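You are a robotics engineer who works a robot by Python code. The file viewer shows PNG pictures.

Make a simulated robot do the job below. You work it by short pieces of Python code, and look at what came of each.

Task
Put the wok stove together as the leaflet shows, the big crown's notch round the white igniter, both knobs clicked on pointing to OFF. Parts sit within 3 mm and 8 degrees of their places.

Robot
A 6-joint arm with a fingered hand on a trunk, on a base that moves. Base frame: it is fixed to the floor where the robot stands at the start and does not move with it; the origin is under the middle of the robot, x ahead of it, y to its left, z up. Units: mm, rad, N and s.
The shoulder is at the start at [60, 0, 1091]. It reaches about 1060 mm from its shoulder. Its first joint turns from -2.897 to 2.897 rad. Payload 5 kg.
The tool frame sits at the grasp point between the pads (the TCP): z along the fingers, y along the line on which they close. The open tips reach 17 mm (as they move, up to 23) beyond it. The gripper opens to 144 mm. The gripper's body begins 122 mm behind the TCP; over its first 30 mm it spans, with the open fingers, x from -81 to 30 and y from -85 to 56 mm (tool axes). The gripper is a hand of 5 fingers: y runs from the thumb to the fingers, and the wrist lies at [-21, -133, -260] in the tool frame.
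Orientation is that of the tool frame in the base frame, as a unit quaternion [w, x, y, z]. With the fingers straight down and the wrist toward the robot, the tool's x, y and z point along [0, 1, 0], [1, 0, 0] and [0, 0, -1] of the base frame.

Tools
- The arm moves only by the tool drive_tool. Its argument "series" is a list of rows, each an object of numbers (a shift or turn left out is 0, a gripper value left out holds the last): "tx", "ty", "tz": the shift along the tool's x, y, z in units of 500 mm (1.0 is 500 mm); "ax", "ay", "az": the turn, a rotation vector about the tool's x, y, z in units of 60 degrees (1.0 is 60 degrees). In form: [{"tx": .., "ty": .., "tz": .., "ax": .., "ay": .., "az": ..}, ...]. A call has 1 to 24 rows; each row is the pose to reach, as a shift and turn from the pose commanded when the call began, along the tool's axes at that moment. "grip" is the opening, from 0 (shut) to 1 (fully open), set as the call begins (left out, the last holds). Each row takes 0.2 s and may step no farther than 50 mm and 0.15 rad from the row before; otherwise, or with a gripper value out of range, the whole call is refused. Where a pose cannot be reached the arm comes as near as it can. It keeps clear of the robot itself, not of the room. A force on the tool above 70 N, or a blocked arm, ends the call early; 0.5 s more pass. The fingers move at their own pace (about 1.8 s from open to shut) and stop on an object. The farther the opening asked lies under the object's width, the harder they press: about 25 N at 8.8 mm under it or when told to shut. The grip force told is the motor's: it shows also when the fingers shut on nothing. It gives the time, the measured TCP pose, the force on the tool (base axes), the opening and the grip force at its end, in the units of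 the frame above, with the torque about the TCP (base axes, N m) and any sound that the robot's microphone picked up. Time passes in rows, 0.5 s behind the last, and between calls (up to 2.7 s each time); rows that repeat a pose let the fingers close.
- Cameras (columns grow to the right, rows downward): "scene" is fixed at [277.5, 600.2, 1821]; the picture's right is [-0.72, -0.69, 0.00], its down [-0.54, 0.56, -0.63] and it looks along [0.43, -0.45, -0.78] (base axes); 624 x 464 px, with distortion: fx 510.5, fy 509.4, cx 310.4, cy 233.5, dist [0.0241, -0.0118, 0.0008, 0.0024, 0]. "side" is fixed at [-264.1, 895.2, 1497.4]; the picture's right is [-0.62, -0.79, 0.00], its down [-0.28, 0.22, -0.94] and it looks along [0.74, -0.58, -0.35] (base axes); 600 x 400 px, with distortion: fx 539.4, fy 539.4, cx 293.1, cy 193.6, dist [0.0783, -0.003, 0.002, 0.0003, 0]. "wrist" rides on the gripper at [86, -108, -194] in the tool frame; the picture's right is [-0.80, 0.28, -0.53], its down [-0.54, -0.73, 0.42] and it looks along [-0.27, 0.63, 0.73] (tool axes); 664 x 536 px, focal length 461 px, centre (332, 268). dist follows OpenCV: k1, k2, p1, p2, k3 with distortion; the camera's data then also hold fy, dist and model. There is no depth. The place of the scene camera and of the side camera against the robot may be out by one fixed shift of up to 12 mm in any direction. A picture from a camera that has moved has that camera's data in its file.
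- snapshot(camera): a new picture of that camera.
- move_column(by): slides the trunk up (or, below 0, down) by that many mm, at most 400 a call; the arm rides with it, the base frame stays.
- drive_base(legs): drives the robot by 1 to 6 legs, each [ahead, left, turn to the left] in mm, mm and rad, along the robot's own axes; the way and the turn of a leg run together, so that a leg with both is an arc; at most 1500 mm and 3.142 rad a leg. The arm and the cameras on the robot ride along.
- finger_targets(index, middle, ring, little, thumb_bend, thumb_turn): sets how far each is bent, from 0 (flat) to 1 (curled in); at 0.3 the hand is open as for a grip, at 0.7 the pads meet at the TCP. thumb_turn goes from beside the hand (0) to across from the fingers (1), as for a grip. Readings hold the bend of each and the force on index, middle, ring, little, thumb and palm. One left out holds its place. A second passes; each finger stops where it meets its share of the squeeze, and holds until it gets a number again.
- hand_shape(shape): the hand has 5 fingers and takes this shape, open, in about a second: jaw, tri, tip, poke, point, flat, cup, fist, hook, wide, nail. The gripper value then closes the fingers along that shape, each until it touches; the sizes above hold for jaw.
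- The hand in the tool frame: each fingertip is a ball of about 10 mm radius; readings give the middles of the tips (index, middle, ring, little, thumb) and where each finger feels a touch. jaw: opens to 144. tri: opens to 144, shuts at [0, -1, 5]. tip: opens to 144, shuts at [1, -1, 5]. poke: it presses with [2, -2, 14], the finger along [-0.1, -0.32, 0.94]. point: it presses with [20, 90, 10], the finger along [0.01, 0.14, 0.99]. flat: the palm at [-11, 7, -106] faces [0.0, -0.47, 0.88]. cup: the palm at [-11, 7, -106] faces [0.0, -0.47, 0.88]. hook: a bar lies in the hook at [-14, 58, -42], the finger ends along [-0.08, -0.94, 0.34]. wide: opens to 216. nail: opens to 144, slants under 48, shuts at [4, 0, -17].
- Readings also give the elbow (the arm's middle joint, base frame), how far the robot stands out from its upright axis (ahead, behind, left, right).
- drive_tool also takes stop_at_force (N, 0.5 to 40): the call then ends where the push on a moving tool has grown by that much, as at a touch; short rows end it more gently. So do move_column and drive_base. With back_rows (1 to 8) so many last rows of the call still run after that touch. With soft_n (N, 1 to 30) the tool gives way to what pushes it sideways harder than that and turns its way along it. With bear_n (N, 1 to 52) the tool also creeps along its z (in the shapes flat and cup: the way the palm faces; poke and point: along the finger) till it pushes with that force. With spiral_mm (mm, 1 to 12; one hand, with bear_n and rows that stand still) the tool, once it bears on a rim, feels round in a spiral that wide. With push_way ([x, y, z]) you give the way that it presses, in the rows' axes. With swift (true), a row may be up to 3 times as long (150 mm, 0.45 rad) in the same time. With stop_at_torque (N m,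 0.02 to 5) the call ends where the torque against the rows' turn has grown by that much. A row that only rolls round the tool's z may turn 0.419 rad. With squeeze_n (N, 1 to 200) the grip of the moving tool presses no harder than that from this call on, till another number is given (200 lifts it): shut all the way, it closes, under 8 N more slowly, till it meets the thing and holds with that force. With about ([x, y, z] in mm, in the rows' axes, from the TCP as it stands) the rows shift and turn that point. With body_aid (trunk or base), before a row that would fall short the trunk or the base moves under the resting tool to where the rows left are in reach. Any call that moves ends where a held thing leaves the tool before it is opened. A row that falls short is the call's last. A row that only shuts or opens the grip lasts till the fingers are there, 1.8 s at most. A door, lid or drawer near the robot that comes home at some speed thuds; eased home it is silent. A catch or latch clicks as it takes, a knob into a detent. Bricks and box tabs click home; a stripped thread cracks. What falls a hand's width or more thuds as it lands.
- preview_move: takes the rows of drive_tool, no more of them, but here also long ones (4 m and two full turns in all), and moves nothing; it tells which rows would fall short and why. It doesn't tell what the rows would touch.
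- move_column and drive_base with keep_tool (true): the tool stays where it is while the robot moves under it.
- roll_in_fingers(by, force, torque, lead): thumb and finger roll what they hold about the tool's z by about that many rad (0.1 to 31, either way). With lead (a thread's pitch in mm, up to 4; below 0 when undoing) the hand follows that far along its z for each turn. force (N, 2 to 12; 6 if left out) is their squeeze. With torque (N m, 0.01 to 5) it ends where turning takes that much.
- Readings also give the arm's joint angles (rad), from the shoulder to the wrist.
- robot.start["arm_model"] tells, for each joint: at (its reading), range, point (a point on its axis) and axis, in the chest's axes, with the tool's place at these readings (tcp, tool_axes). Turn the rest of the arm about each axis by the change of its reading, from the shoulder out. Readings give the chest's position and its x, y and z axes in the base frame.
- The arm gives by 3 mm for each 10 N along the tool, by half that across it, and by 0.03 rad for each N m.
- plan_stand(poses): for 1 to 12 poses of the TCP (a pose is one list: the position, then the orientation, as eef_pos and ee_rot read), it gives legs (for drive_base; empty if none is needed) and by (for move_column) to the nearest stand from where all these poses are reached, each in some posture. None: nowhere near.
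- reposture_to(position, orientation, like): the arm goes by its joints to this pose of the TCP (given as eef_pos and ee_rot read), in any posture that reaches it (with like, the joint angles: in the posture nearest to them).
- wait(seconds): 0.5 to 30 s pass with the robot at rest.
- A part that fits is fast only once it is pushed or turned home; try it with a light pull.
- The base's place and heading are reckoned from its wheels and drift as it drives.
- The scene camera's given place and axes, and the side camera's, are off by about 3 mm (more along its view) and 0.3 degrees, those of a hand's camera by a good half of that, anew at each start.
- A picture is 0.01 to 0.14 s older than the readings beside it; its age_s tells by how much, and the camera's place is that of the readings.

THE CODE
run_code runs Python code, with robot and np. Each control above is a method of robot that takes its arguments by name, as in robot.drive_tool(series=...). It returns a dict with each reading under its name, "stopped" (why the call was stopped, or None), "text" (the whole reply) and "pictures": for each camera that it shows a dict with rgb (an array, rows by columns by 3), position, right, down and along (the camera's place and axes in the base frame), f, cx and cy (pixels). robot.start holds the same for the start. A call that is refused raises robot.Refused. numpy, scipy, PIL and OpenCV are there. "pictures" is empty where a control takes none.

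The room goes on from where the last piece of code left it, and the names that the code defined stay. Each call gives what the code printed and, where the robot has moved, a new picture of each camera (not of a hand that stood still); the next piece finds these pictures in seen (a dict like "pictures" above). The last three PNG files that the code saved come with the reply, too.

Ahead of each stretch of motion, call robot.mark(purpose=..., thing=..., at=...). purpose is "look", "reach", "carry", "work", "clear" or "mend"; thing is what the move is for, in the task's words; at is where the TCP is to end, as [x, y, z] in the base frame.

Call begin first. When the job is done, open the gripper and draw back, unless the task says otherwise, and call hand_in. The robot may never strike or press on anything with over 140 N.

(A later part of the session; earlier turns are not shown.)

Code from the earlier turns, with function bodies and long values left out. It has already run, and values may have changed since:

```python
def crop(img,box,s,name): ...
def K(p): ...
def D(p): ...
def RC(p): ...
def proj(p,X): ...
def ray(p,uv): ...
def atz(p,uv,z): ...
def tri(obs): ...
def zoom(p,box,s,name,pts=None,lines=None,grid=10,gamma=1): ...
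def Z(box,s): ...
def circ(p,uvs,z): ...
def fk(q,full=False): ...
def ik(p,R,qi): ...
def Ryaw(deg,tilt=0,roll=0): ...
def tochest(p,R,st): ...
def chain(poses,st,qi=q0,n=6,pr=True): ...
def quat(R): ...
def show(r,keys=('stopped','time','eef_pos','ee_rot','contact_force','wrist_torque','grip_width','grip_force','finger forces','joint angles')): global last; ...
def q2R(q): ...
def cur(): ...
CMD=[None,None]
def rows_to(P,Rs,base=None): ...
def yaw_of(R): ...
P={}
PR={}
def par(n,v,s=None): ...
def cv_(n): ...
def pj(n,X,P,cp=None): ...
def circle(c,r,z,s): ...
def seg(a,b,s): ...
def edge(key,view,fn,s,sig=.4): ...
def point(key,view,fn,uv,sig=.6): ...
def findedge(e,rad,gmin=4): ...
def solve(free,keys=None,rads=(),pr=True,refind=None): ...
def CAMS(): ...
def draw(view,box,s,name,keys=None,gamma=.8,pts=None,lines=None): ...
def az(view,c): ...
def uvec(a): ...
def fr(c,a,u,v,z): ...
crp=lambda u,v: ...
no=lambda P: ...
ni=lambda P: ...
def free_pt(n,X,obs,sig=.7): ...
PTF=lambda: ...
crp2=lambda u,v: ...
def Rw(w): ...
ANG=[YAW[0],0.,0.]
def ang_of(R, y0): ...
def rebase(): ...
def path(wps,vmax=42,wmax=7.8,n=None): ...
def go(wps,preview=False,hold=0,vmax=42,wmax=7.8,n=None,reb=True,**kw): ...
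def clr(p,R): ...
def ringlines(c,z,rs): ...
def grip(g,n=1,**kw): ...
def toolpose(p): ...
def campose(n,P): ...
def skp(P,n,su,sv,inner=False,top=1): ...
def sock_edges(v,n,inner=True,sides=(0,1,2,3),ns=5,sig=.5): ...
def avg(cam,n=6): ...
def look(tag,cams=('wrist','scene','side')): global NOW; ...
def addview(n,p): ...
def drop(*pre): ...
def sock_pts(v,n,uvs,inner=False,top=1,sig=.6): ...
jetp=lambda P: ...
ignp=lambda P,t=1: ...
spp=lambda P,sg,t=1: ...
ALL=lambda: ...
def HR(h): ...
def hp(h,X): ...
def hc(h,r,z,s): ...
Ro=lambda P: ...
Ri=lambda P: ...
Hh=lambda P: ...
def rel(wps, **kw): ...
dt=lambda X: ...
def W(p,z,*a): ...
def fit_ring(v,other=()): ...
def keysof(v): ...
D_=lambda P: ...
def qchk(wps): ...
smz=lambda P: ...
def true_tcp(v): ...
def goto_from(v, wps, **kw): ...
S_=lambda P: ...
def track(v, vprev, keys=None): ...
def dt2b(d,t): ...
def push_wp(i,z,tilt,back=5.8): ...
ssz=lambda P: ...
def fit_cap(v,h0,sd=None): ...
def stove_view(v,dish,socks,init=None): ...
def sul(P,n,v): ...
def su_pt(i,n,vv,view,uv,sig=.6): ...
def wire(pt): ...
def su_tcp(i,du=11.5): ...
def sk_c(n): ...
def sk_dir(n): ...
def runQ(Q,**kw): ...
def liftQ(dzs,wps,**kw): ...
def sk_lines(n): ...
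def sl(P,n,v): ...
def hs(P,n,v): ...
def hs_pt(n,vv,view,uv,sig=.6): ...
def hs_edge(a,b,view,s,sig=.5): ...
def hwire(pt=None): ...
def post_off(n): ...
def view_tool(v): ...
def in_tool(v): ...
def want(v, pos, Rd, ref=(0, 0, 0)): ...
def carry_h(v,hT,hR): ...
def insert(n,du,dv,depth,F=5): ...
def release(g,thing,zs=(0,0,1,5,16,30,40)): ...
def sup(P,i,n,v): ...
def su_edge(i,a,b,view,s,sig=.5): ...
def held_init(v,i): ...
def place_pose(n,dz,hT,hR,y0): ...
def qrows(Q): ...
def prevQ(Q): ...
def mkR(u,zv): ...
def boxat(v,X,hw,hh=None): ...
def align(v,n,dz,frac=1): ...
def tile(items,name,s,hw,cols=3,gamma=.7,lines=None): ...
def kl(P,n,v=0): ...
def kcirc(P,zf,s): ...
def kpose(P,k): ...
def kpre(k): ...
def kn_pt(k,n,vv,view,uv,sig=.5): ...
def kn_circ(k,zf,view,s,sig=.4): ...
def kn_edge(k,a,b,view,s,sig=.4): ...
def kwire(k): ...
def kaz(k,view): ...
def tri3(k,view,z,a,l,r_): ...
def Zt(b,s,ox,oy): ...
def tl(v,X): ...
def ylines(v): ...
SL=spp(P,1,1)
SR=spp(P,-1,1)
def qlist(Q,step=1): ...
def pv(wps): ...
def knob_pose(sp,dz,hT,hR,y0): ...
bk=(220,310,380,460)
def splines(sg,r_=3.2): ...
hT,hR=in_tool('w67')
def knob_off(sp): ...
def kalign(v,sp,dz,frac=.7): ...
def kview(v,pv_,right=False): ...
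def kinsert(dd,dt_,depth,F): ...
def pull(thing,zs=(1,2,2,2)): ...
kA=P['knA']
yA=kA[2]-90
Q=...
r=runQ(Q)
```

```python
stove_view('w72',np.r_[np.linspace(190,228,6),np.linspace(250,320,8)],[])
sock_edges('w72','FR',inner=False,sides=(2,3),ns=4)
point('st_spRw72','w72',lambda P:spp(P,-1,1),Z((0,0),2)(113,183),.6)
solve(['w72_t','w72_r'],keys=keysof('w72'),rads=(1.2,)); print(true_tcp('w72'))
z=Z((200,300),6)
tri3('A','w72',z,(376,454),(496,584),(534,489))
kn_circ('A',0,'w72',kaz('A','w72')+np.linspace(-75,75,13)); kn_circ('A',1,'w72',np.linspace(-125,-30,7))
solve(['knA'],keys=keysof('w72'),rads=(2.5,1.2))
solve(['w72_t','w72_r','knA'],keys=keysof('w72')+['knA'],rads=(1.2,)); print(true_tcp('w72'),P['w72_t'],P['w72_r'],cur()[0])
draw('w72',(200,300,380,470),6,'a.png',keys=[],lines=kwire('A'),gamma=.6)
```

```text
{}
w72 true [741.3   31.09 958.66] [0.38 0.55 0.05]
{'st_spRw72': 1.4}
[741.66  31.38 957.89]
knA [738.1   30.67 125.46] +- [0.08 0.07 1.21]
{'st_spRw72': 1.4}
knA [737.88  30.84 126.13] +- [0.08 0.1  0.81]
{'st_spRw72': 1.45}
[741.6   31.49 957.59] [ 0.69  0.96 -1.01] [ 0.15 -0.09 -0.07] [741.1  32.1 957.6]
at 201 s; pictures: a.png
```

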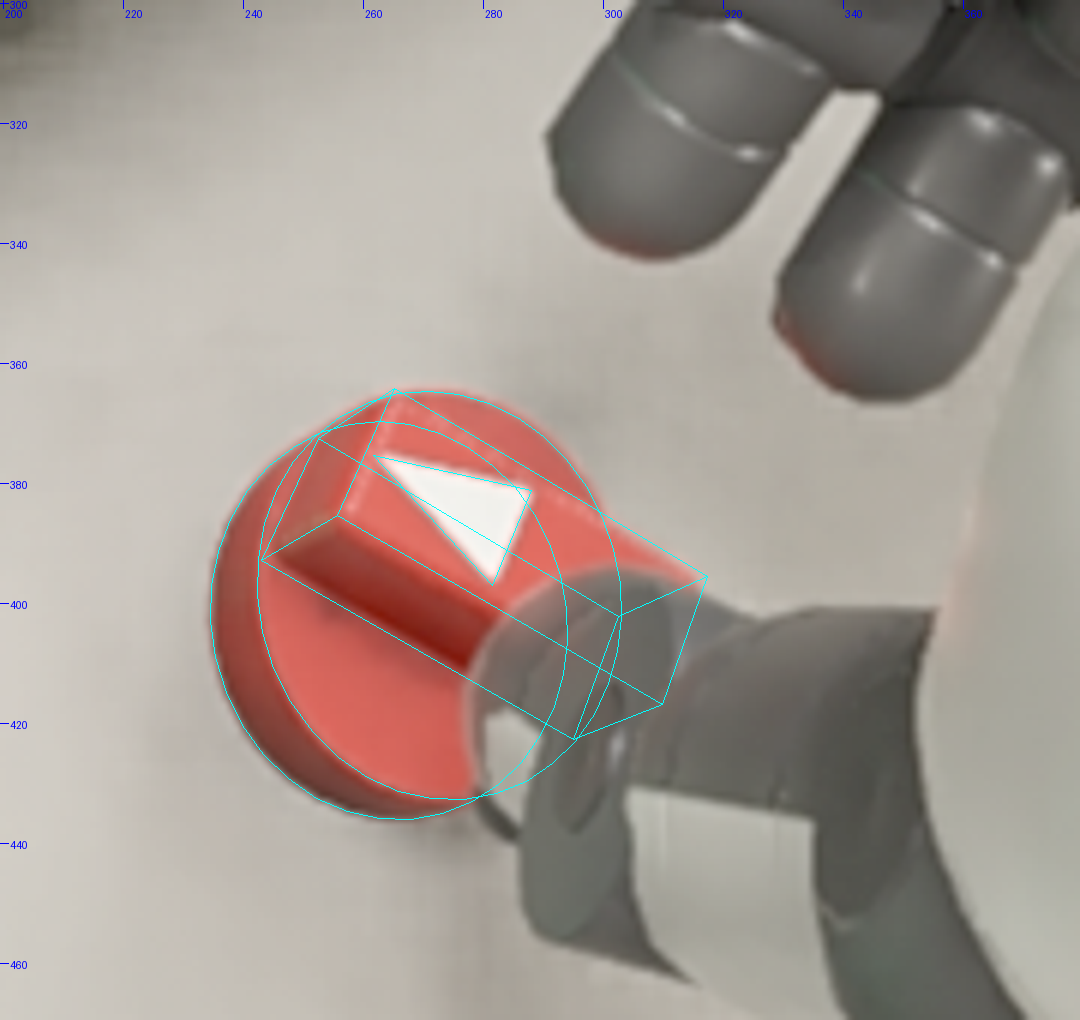

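```python
kA=P['knA']; yA=kA[2]-90
tg=kA[:2]-0.3*uvec(yA)[:2]
r=goto_from('w72',[W(tg+[.5,0],945,yA),W(tg,929.6,yA)],vmax=11,stop_at_force=5)
look(73)
P['w73_t'][:]=P['w72_t']; P['w73_r'][:]=P['w72_r']
zoom(cv_('w73'),(240,310,380,440),7,'b.png',grid=10,gamma=.6)
draw('w73',(0,0,400,536),2,'a.png',keys=[],lines=sk_lines('FR')+kwire('A')+splines(-1),gamma=.6)
```

```text
stopped: None | time: 202.4 | eef_pos: [737.1, 29.8, 929.7] | ee_rot: [-0.001, 0.455, 0.89, 0.0] | contact_force: [-0.5, 0.0, 0.5] | wrist_torque: [0.03, -0.01, -0.01] | grip_width: 25.6 | grip_force: 0.1 | finger forces: [0.0, 0.0, 0.0, 0.0, 0.1, 0.0] | joint angles: [0.379, -0.066, 0.0, 2.403, 0.761, 0.775, -1.95]
    ["joints allow a turn about the tool's z of: [0.524, -1.396]"]
   err [-0.03 -1.47  0.09] [ 0.05  0.1  -0.29]
w73 [736.48  31.67 930.57] [35.96  0.1   0.03] 1
at 202 s; pictures: scene, wrist, side, b.png, a.png
```

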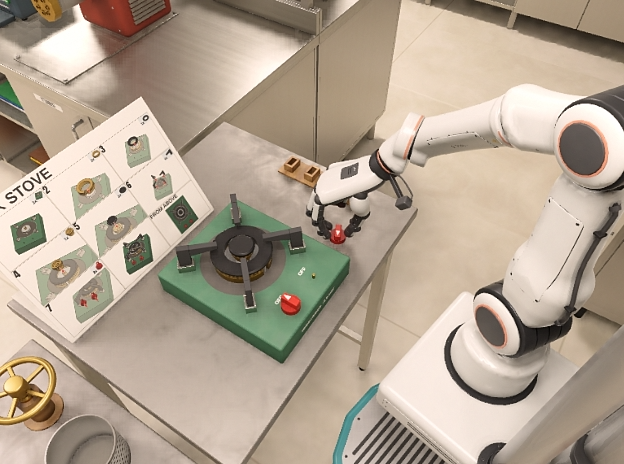

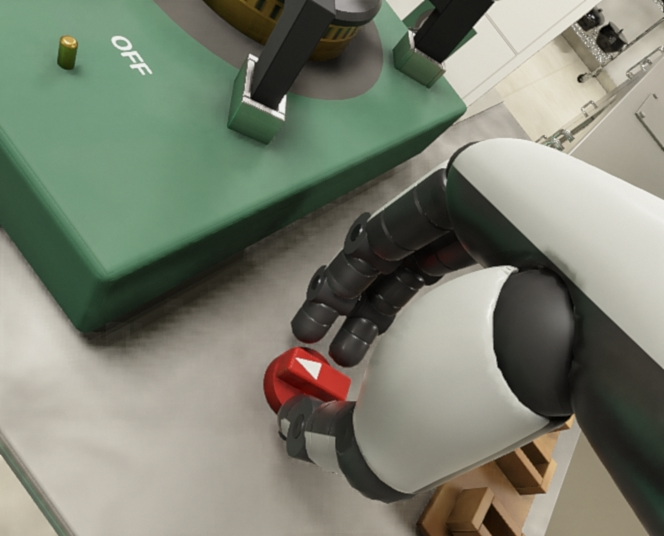

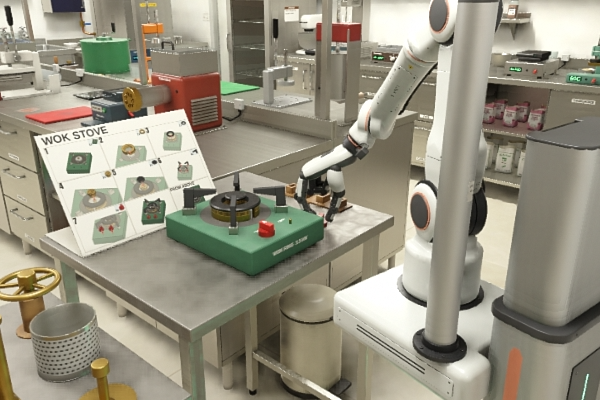

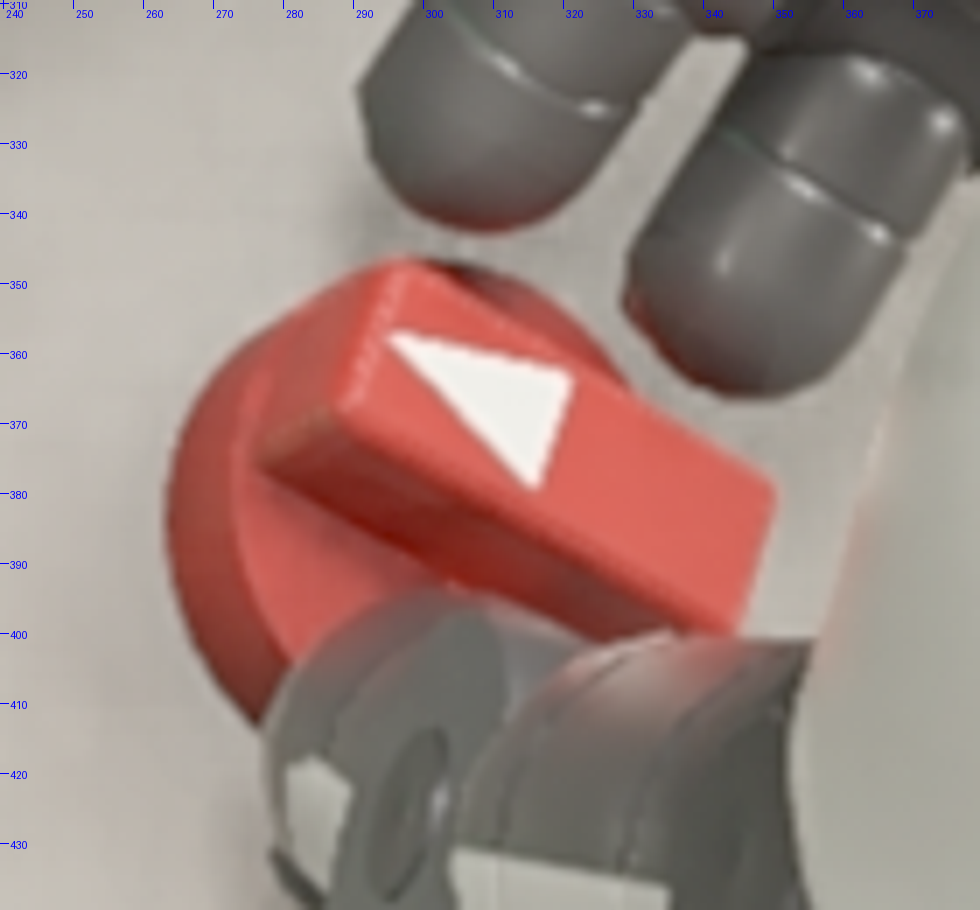

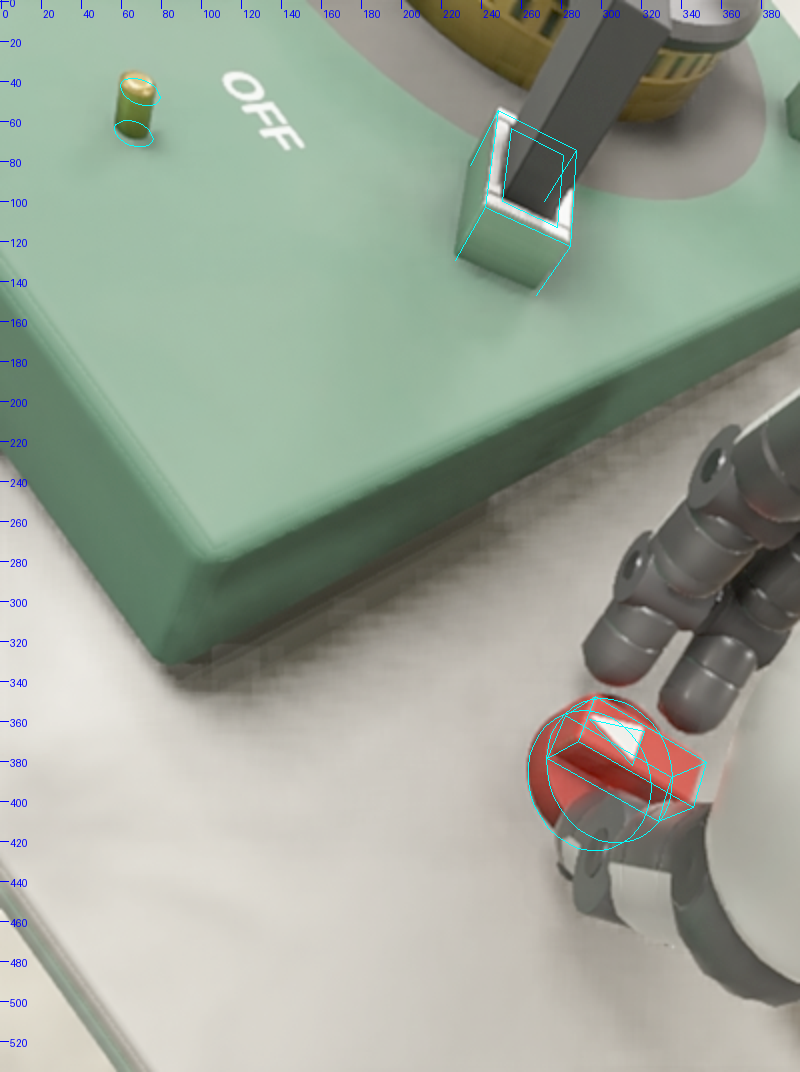

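```python
z=Z((240,310),7)
tri3('A','w73',z,(383,333),(536,493),(575,373))
kn_circ('A',0,'w73',kaz('A','w73')+np.linspace(-50,30,9))
stove_view('w73',np.r_[np.linspace(205,228,4),np.linspace(252,320,8)],[])
sock_edges('w73','FR',inner=False,sides=(2,3),ns=4)
solve(['w73_t','w73_r'],keys=keysof('w73'),rads=(1.5,)); T,R=view_tool('w73'); print(T,R.T@(kpose(P,'A')[:3]-T))
r=grip(0.0,n=7,squeeze_n=20)
look(74,('wrist',))
zoom(cv_('w74'),(240,310,380,440),7,'b.png',grid=10,gamma=.6)
```

```text
{}
w73 true [736.75  31.48 929.76] [ 0.27 -0.19 -0.81]
{}
[736.86  31.47 929.51] [-1.14  0.44 29.06]
stopped: None | time: 204.5 | eef_pos: [737.2, 29.8, 929.7] | ee_rot: [0.0, 0.455, 0.89, -0.001] | contact_force: [0.1, -0.5, 0.3] | wrist_torque: [0.02, 0.0, 0.03] | grip_width: 9.1 | grip_force: 19.8 | finger forces: [9.6, 9.1, 0.0, 0.0, 20.2, 0.1] | joint angles: [0.379, -0.066, 0.0, 2.403, 0.761, 0.775, -1.95]
    ['mean force: [0.02, 0.12, 0.34]', 'touch: [[11.5, 5.7, 5.4], [-12.9, 6.1, 4.5], -, -, [0.7, -9.4, 5.4]]', "joints allow a turn about the tool's z of: [0.524, -1.396]"]
    [[12.3, 12.6, 6.3], [-13.2, 13.3, 4.9], [-35.1, -8.3, -92.0], [-51.4, -8.4, -98.7], [-0.1, -15.0, 4.0]]
w74 [736.66  31.66 930.62] [35.97  0.09  0.01] 1
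at 205 s; pictures: scene, wrist, side, b.png
```

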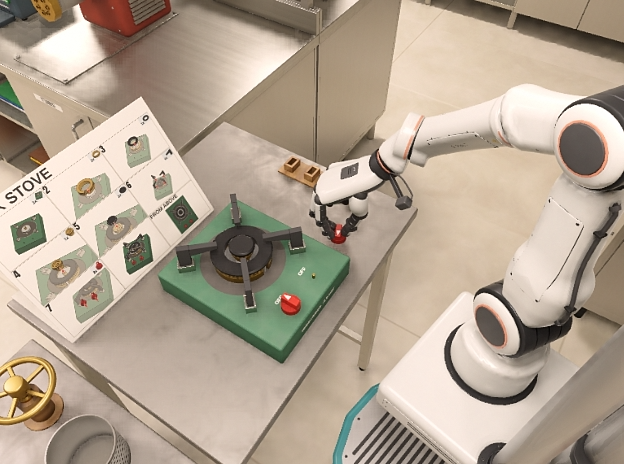

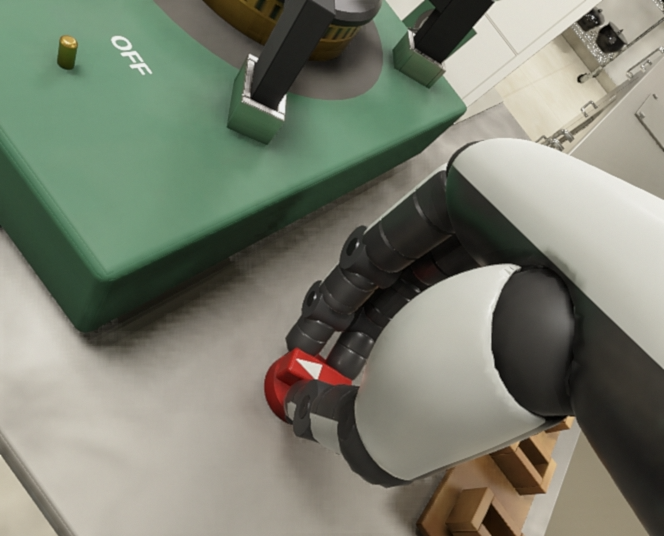

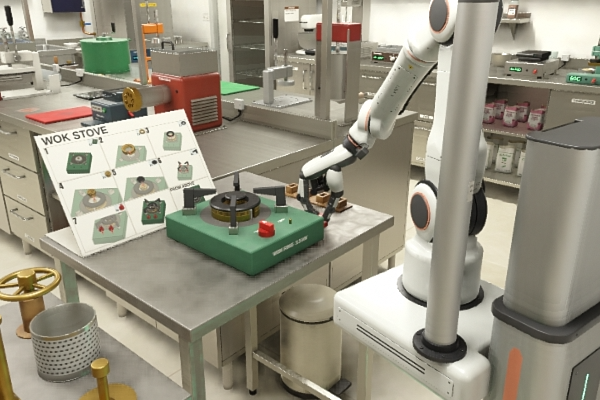

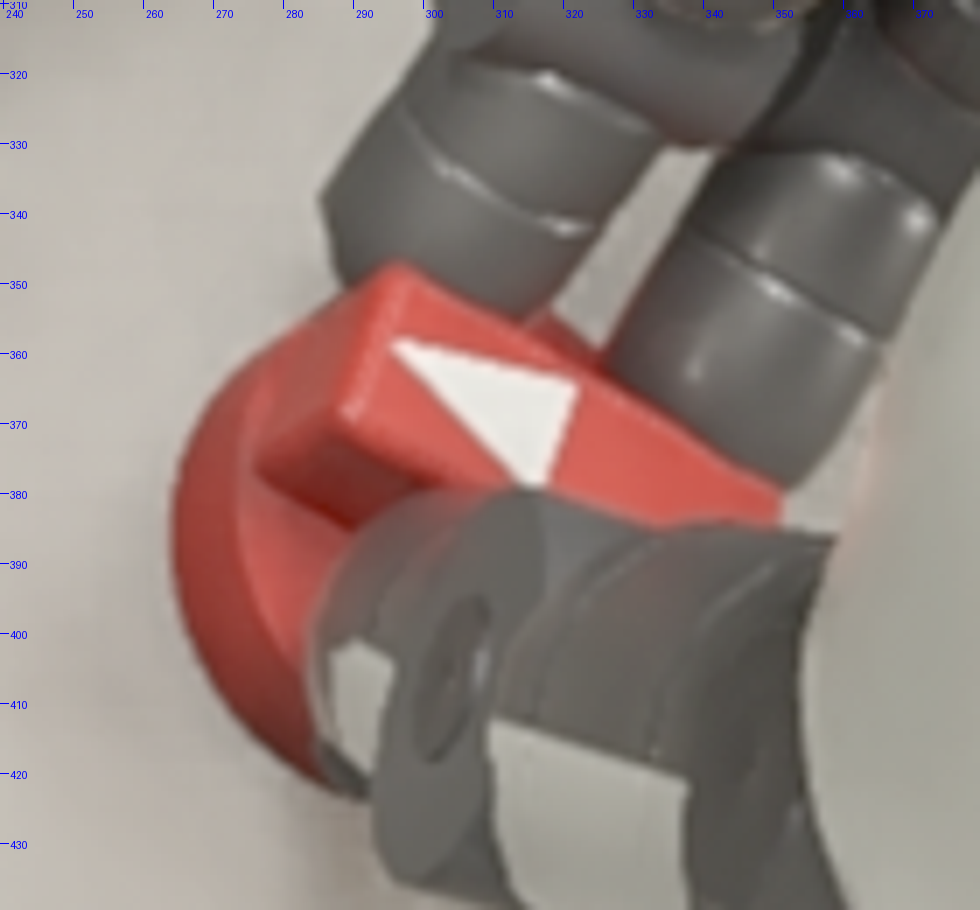

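```python
P['w74_t'][:]=P['w73_t']; P['w74_r'][:]=P['w73_r']
drop('h_'); P['h']=kpose(P,'A').copy(); PR['h']=(P['h'].copy(),np.array([3,3,.4,1.5,1.5,5]))
z=Z((240,310),7)
kn_pt('h','apex',0,'w74',z(387,341),.7); kn_pt('h','tbase',-1,'w74',z(580,383))
kn_circ('h',0,'w74',kaz('h','w74')+np.linspace(-50,30,9)); kn_edge('h',('ft',-1),('bt',-1),'w74',np.linspace(.1,.9,8))
solve(['h'],keys=['h_'],rads=(2,1.2)); hT,hR=in_tool('w74')
w=knob_pose(SR,8,hT,hR,-80); print(w)
c=cur()[0]
wps=[(c[0]+2,c[1]+1,965,33),(744,40,1000,12),(728,68,1030,-20),(684,134,1044,-60),(w[0]+1,w[1]-7,1034,w[3]+3,w[4],w[5]),tuple(w)]
Q=liftQ([2,8],wps,wmax=6.5,vmax=30); Q=np.vstack([Q[:-1],Q[-1]+[0,-.2,1.5,0.1,0,0],Q[-1]]); print(Q.round(1)); qrows(Q); prevQ(Q)
```

```text
h [737.87  29.65 900.42  -0.28   0.07 125.39] +- [0.23 0.23 0.39 0.64 0.61 0.66]
{'h_tbase-1w74': 0.76}
held in tool [-1.98 -0.41 29.13] axes u,z [1.   0.01 0.  ] [ 0.    0.01 -1.  ]
[ 673.19  182.75 1018.    -79.     -0.27    0.22]
[[ 737.2   29.8  931.7   35.8    0.1   -0.1]
 [ 737.2   29.8  937.7   35.8    0.1   -0.1]
 [ 738.2   30.2  952.6   34.7    0.    -0. ]
 [ 740.3   31.8  974.1   30.2    0.     0. ]
 [ 742.3   34.4  986.    23.7    0.     0. ]
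 [ 743.6   37.3  994.    17.3    0.     0. ]
 [ 744.    40.7 1001.4   10.8    0.     0. ]
 [ 742.6   45.  1009.     4.4    0.     0. ]
 [ 739.8   50.1 1015.9   -2.1    0.     0. ]
 [ 735.9   56.  1022.    -8.6    0.     0. ]
 [ 731.4   62.5 1027.   -15.     0.     0. ]
 [ 726.9   69.7 1030.8  -21.5    0.     0. ]
 [ 721.    77.9 1034.1  -28.     0.     0. ]
 [ 713.5   87.3 1037.2  -34.4    0.     0. ]
 [ 705.3   97.7 1039.9  -40.9    0.     0. ]
 [ 697.   109.1 1042.1  -47.3    0.     0. ]
 [ 689.6  121.4 1043.5  -53.8    0.     0. ]
 [ 683.8  134.6 1044.   -60.3   -0.     0. ]
 [ 679.3  150.6 1042.4  -66.7   -0.1    0.1]
 [ 675.5  168.5 1037.6  -73.2   -0.2    0.2]
 [ 673.6  179.4 1027.9  -77.5   -0.3    0.2]
 [ 673.2  182.5 1019.5  -78.9   -0.3    0.2]
 [ 673.2  182.7 1018.   -79.    -0.3    0.2]]
max step 0.38 min q5 0.51 max err 0.0 end [-0.7  -0.07  0.    2.16 -1.09  1.71  1.74]
23 rows; every row is in reach
at 205 s; pictures: scene, wrist, side
```

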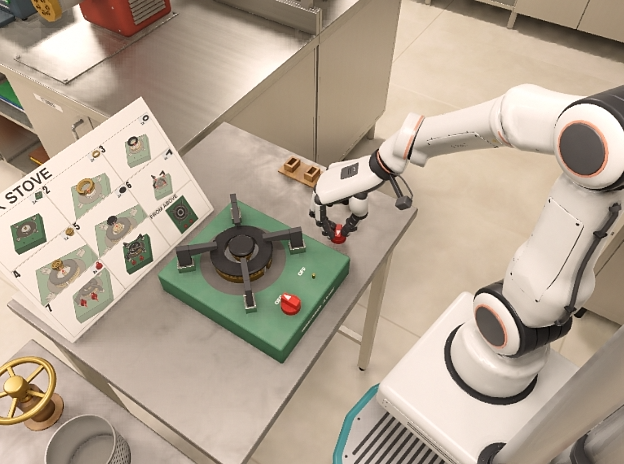

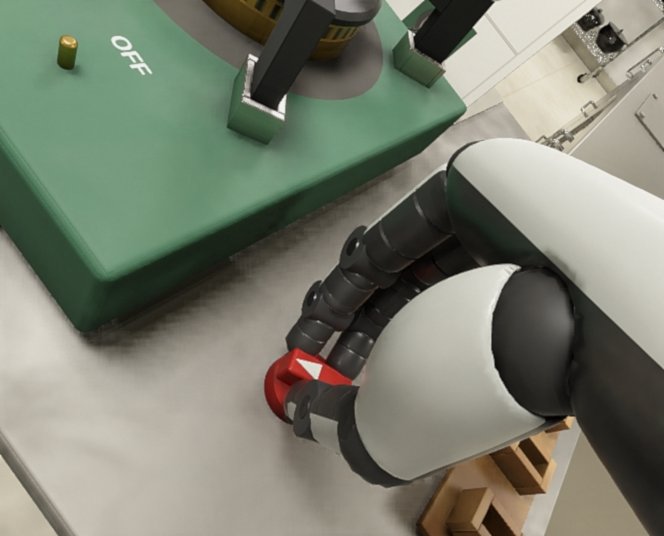

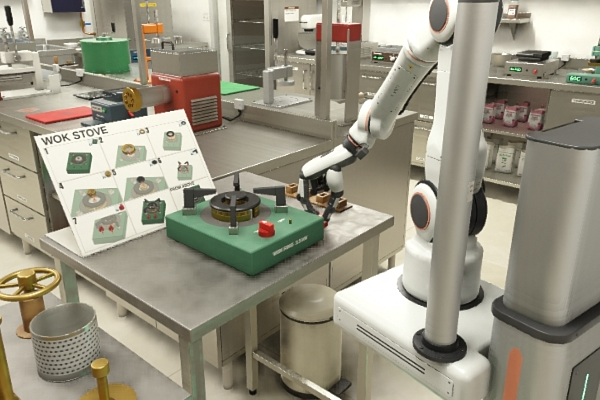

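```python
robot.mark(purpose='carry',thing='second knob',at=[float(SR[0]),float(SR[1]),999.])
r=runQ(Q)
look(75)
carry_h('w75',hT,hR); knob_off(SR)
bsc=boxat('sc75',SR+[0,0,15],30); bsd=boxat('sd75',SR+[0,0,15],25); print(bsc,bsd)
draw('w75',(0,160,400,536),2.7,'a.png',keys=[],lines=sk_lines('FL')+sk_lines('FR')+kwire('h'),gamma=.6)
zoom(cv_('w75'),bk,6.5,'b.png',gamma=.6); draw('sd75',bsd,17,'c.png',keys=[],lines=kwire('h')+splines(-1),gamma=.7)
```

```text
stopped: None | time: 209.4 | eef_pos: [672.6, 182.7, 1019.4] | ee_rot: [0.004, 0.995, 0.097, 0.002] | contact_force: [0.1, 0.1, -0.3] | wrist_torque: [-0.01, 0.0, -0.03] | grip_width: 8.8 | grip_force: 19.7 | finger forces: [9.0, 9.9, 0.0, 0.1, 19.2, 0.0] | joint angles: [-0.698, -0.075, 0.0, 2.161, -1.096, 1.721, 1.74]
    ['touch: [[11.8, 5.5, 5.6], [-12.2, 5.5, 4.4], -, -, [-1.6, -8.4, 4.4]]', "joints allow a turn about the tool's z of: [2.094, -1.396]"]
   err [-0.59 -0.05  1.4 ] [-0.21 -0.    0.14]
w75 [ 673.22  182.87 1019.09] [-78.86  -0.56   0.32] 1
knob off d,t,z 0.1 -0.03 9.08 leans d,t [-0.1   0.29] yaw err 0.15
(283, 239, 343, 299) (264, 188, 314, 238)
at 209 s; pictures: scene, wrist, side, a.png, b.png, c.png
```

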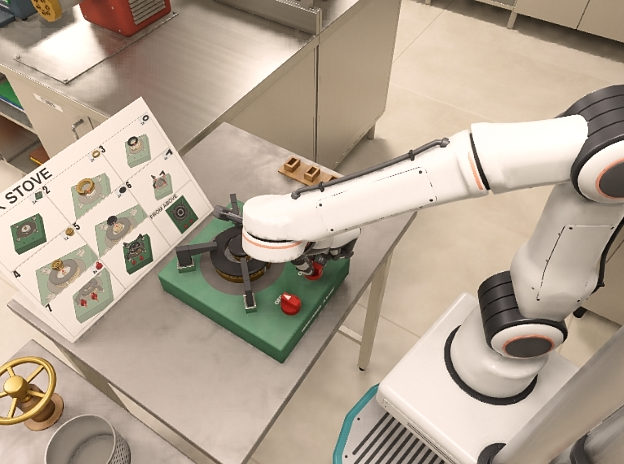

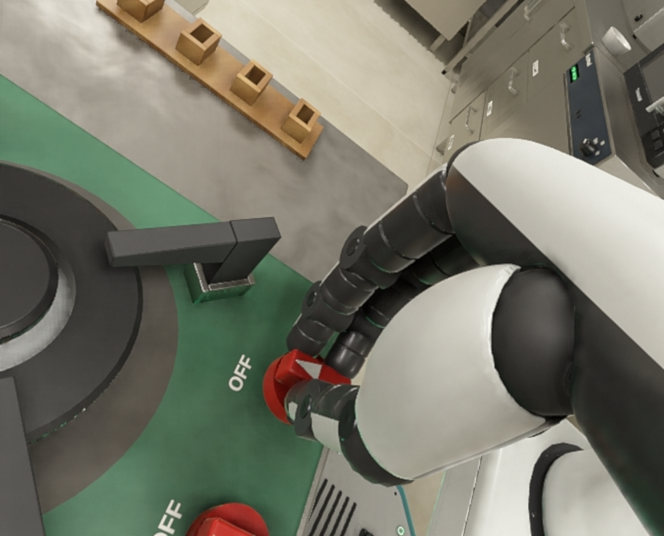

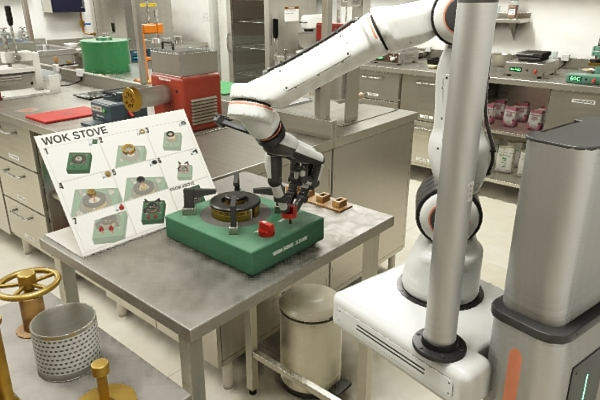

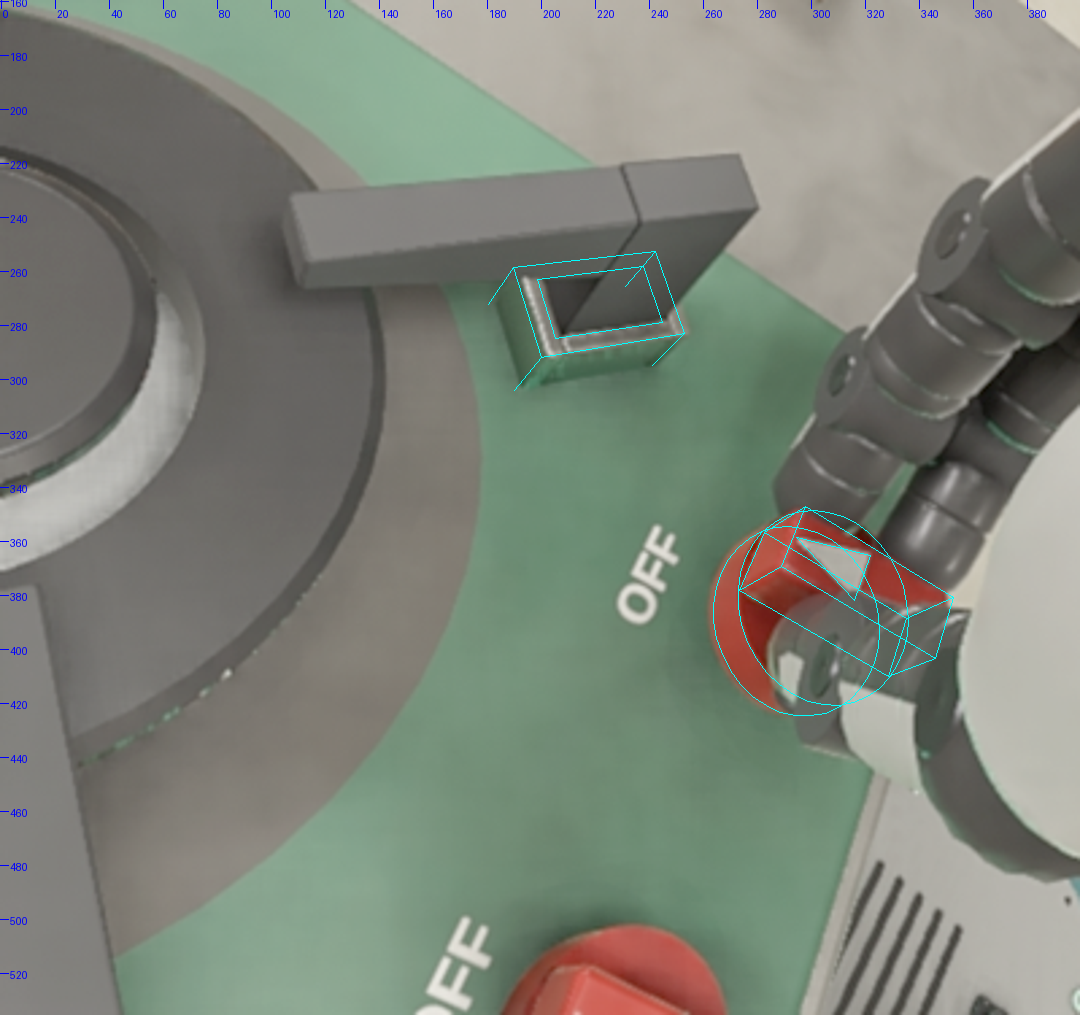

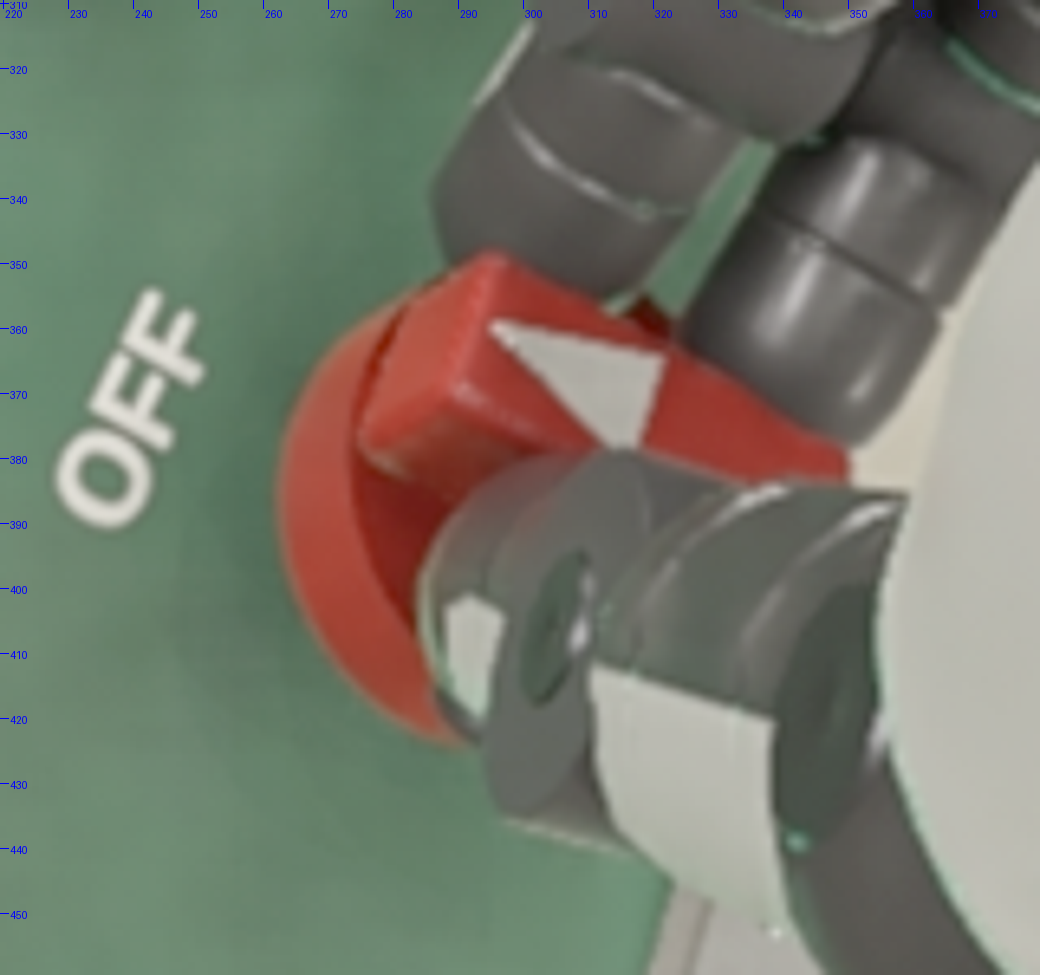

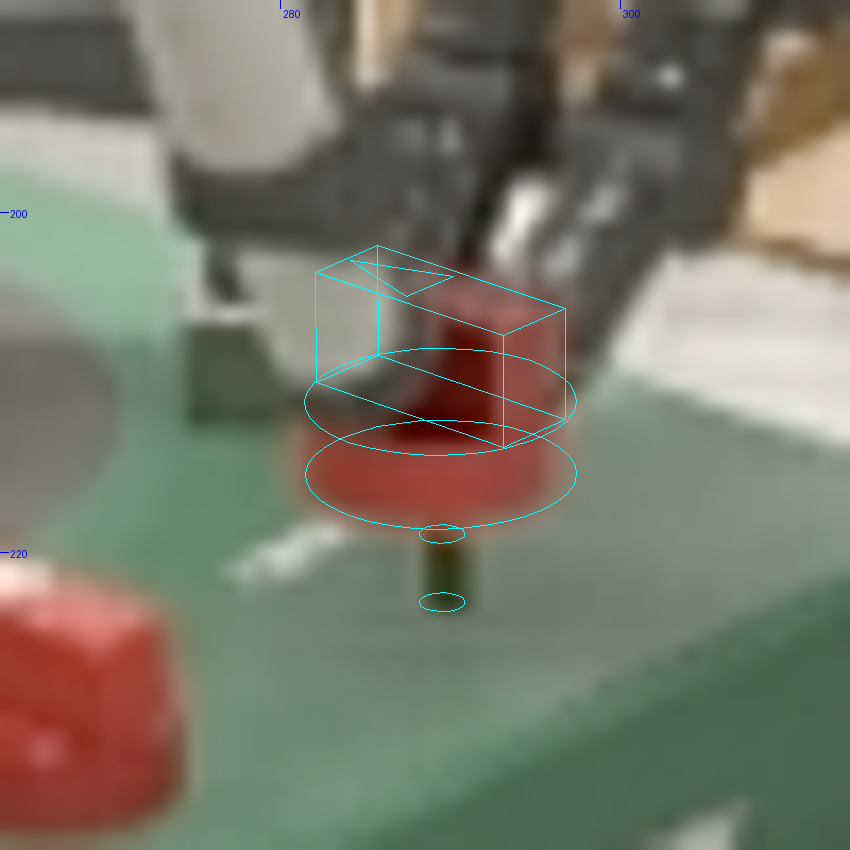

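```python
def kviewR(v,pv_=None):
    if pv_: P[v+'_t'][:]=P[pv_+'_t']; P[v+'_r'][:]=P[pv_+'_r']
    stove_view(v,np.r_[np.linspace(153,225,14),np.linspace(258,290,5)],[])
    sock_edges(v,'FR',inner=False,sides=(1,2),ns=4)
    solve([v+'_t',v+'_r'],keys=keysof(v),rads=(1.5,1.2)); print(true_tcp(v))
kviewR('w75')
drop('h_'); carry_h('w75',hT,hR); PR['h']=(P['h'].copy(),np.array([2,2,.7,1.5,1.5,3]))
z=Z(bk[:2],6.5)
kn_pt('h','apex',0,'w75',z(484,320),.7); kn_pt('h','tbase',-1,'w75',z(668,355))
kn_circ('h',0,'w75',kaz('h','w75')+np.linspace(-50,30,9)); kn_edge('h',('ft',-1),('bt',-1),'w75',np.linspace(.1,.9,8)); kn_circ('h',1,'w75',kaz('h','w75')+np.linspace(-35,20,5))
kn_circ('h',0,'sc75',kaz('h','sc75')+np.linspace(-45,80,9),.5); kn_circ('h',0,'sd75',kaz('h','sd75')+np.r_[np.linspace(-70,-55,2),np.linspace(-30,-20,2),np.linspace(20,70,4)],.5)
solve(['h'],keys=['h_'],rads=(1.5,1.2)); hT,hR=in_tool('w75'); knob_off(SR)
draw('w75',(100,200,400,536),3,'a.png',keys=['st_'],lines=sk_lines('FR')+kwire('h'),gamma=.6)
draw('sc75',bsc,14,'b.png',keys=[],lines=kwire('h')+splines(-1),gamma=.7); draw('sd75',bsd,17,'c.png',keys=[],lines=kwire('h')+splines(-1),gamma=.7)
```

```text
{}
w75 true [ 673.79  183.97 1018.71] [ 0.57  1.1  -0.37]
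{'sk_FR20w75': 0.82}
[ 673.77  183.94 1018.77]
h [672.72 184.43 989.77   1.42  -1.73  11.63] +- [0.21 0.26 0.38 0.6  0.62 0.72]
{"h_e('ft', -1)('bt', -1)w75": 0.54, 'h_c1w75': 0.53, 'h_tbase-1w75': 0.67}
held in tool [-1.09 -0.96 28.99] axes u,z [ 1.   -0.01 -0.03] [-0.03  0.03 -1.  ]
knob off d,t,z 1.71 1.49 8.91 leans d,t [-1.96 -1.08] yaw err 1.18
at 209 s; pictures: a.png, b.png, c.png
```

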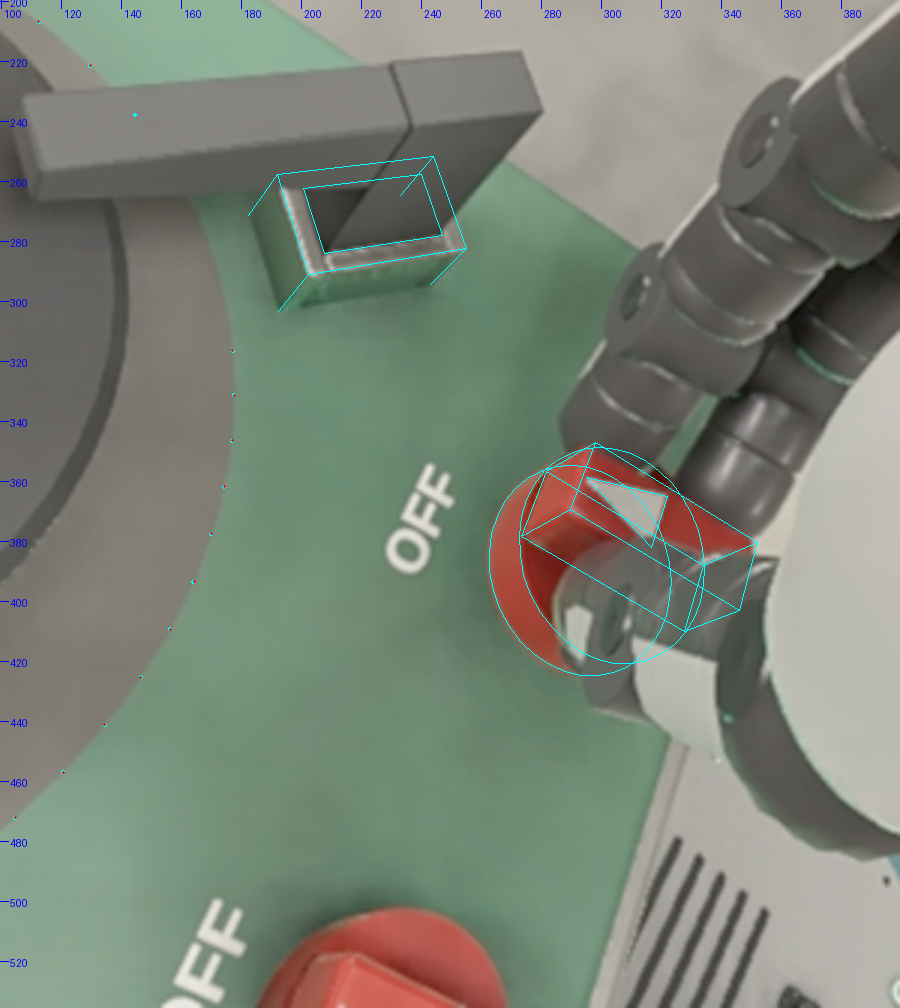

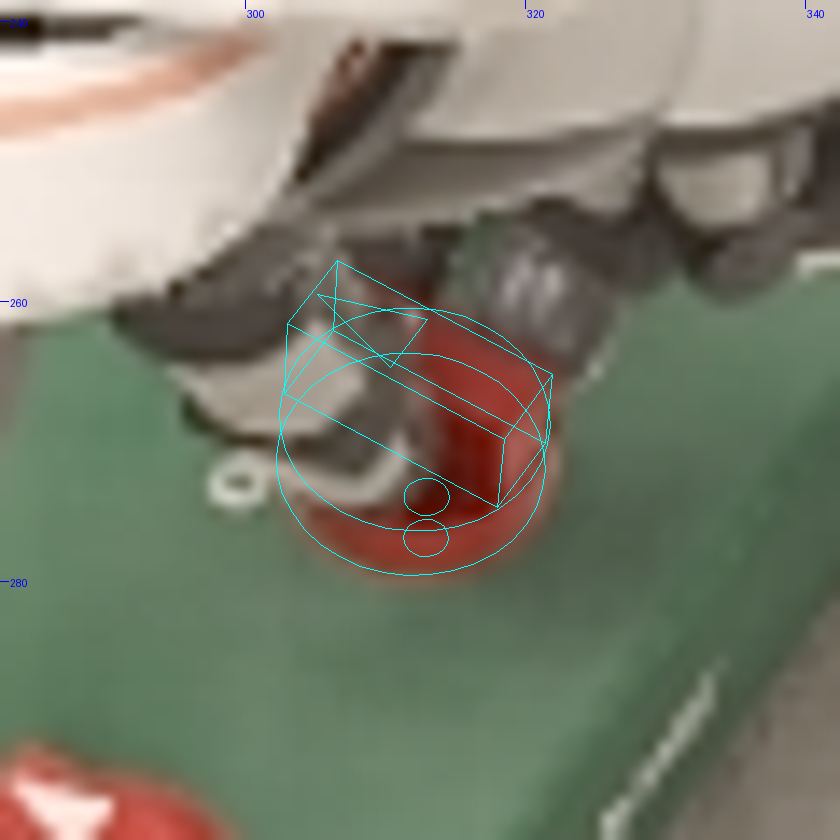

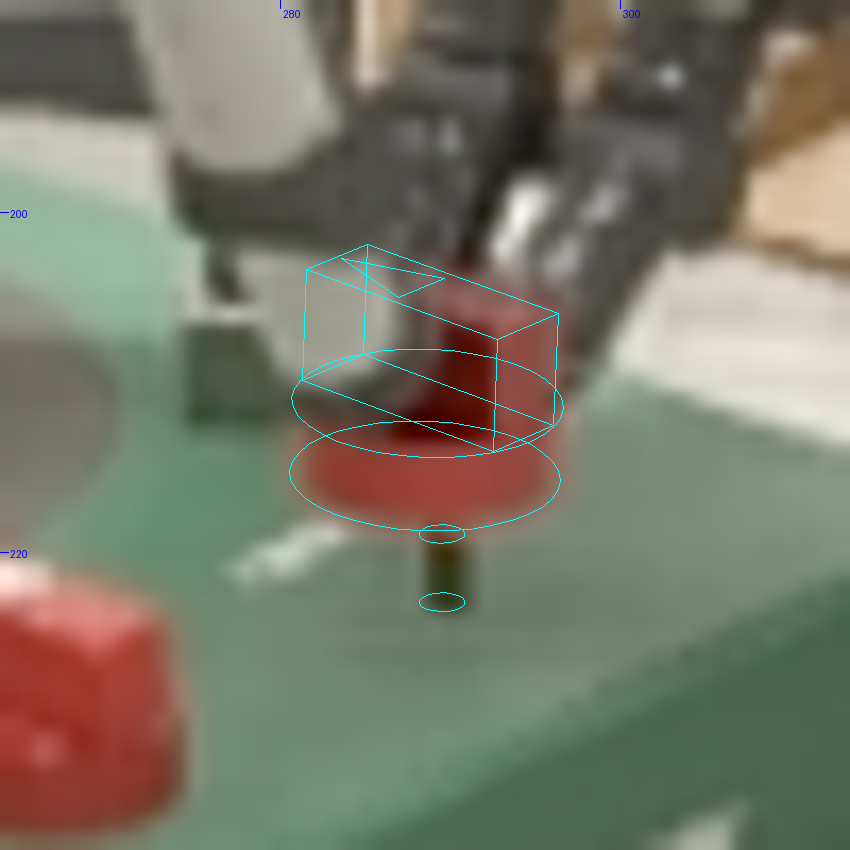

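```python
hT=np.array([-1.5,-.7,29.05]); hR=mkR((1,0,-.012),(-.012,.02,-1)); carry_h('w75',hT,hR); knob_off(SR)
r=kalign('w75',SR,2)
look(76)
kviewR('w76','w75'); carry_h('w76',hT,hR); knob_off(SR)
draw('w76',(100,200,400,536),3,'a.png',keys=['st_'],lines=sk_lines('FR')+kwire('h'),gamma=.6)
draw('sd76',bsd,17,'c.png',keys=[],lines=kwire('h')+splines(-1),gamma=.7)
```

```text
knob off d,t,z 1.31 1.22 8.85 leans d,t [-1.   -0.62] yaw err 0.71
[-0.75 -1.17 -6.86 -0.5  -0.43 -0.71]
stopped: None | time: 210.4 | eef_pos: [672.1, 181.6, 1012.2] | ee_rot: [0.007, 0.996, 0.092, -0.002] | contact_force: [-0.9, 0.8, -0.7] | wrist_torque: [0.01, 0.01, 0.02] | grip_width: 8.8 | grip_force: 20.1 | finger forces: [9.0, 9.9, 0.0, 0.1, 19.2, 0.1] | joint angles: [-0.696, -0.061, 0.0, 2.166, -1.089, 1.714, 1.754]
    ['touch: [[11.9, 5.8, 6.4], [-12.3, 6.2, 4.7], -, -, [-0.8, -8.3, 3.9]]', "joints allow a turn about the tool's z of: [2.094, -1.396]"]
   err [ 0.25  0.07 -0.34] [ 0.17 -0.19 -0.09]
w76 [ 672.44  182.29 1013.31] [-79.32  -0.78  -0.29] 1
{}
w76 true [ 672.35  183.31 1011.99] [-0.09  1.02 -1.32]
{}
[ 672.48  183.13 1012.28]
knob off d,t,z -0.44 0.57 2.38 leans d,t [-0.33 -0.42] yaw err 0.33
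at 210 s; pictures: scene, wrist, side, a.png, c.png
```

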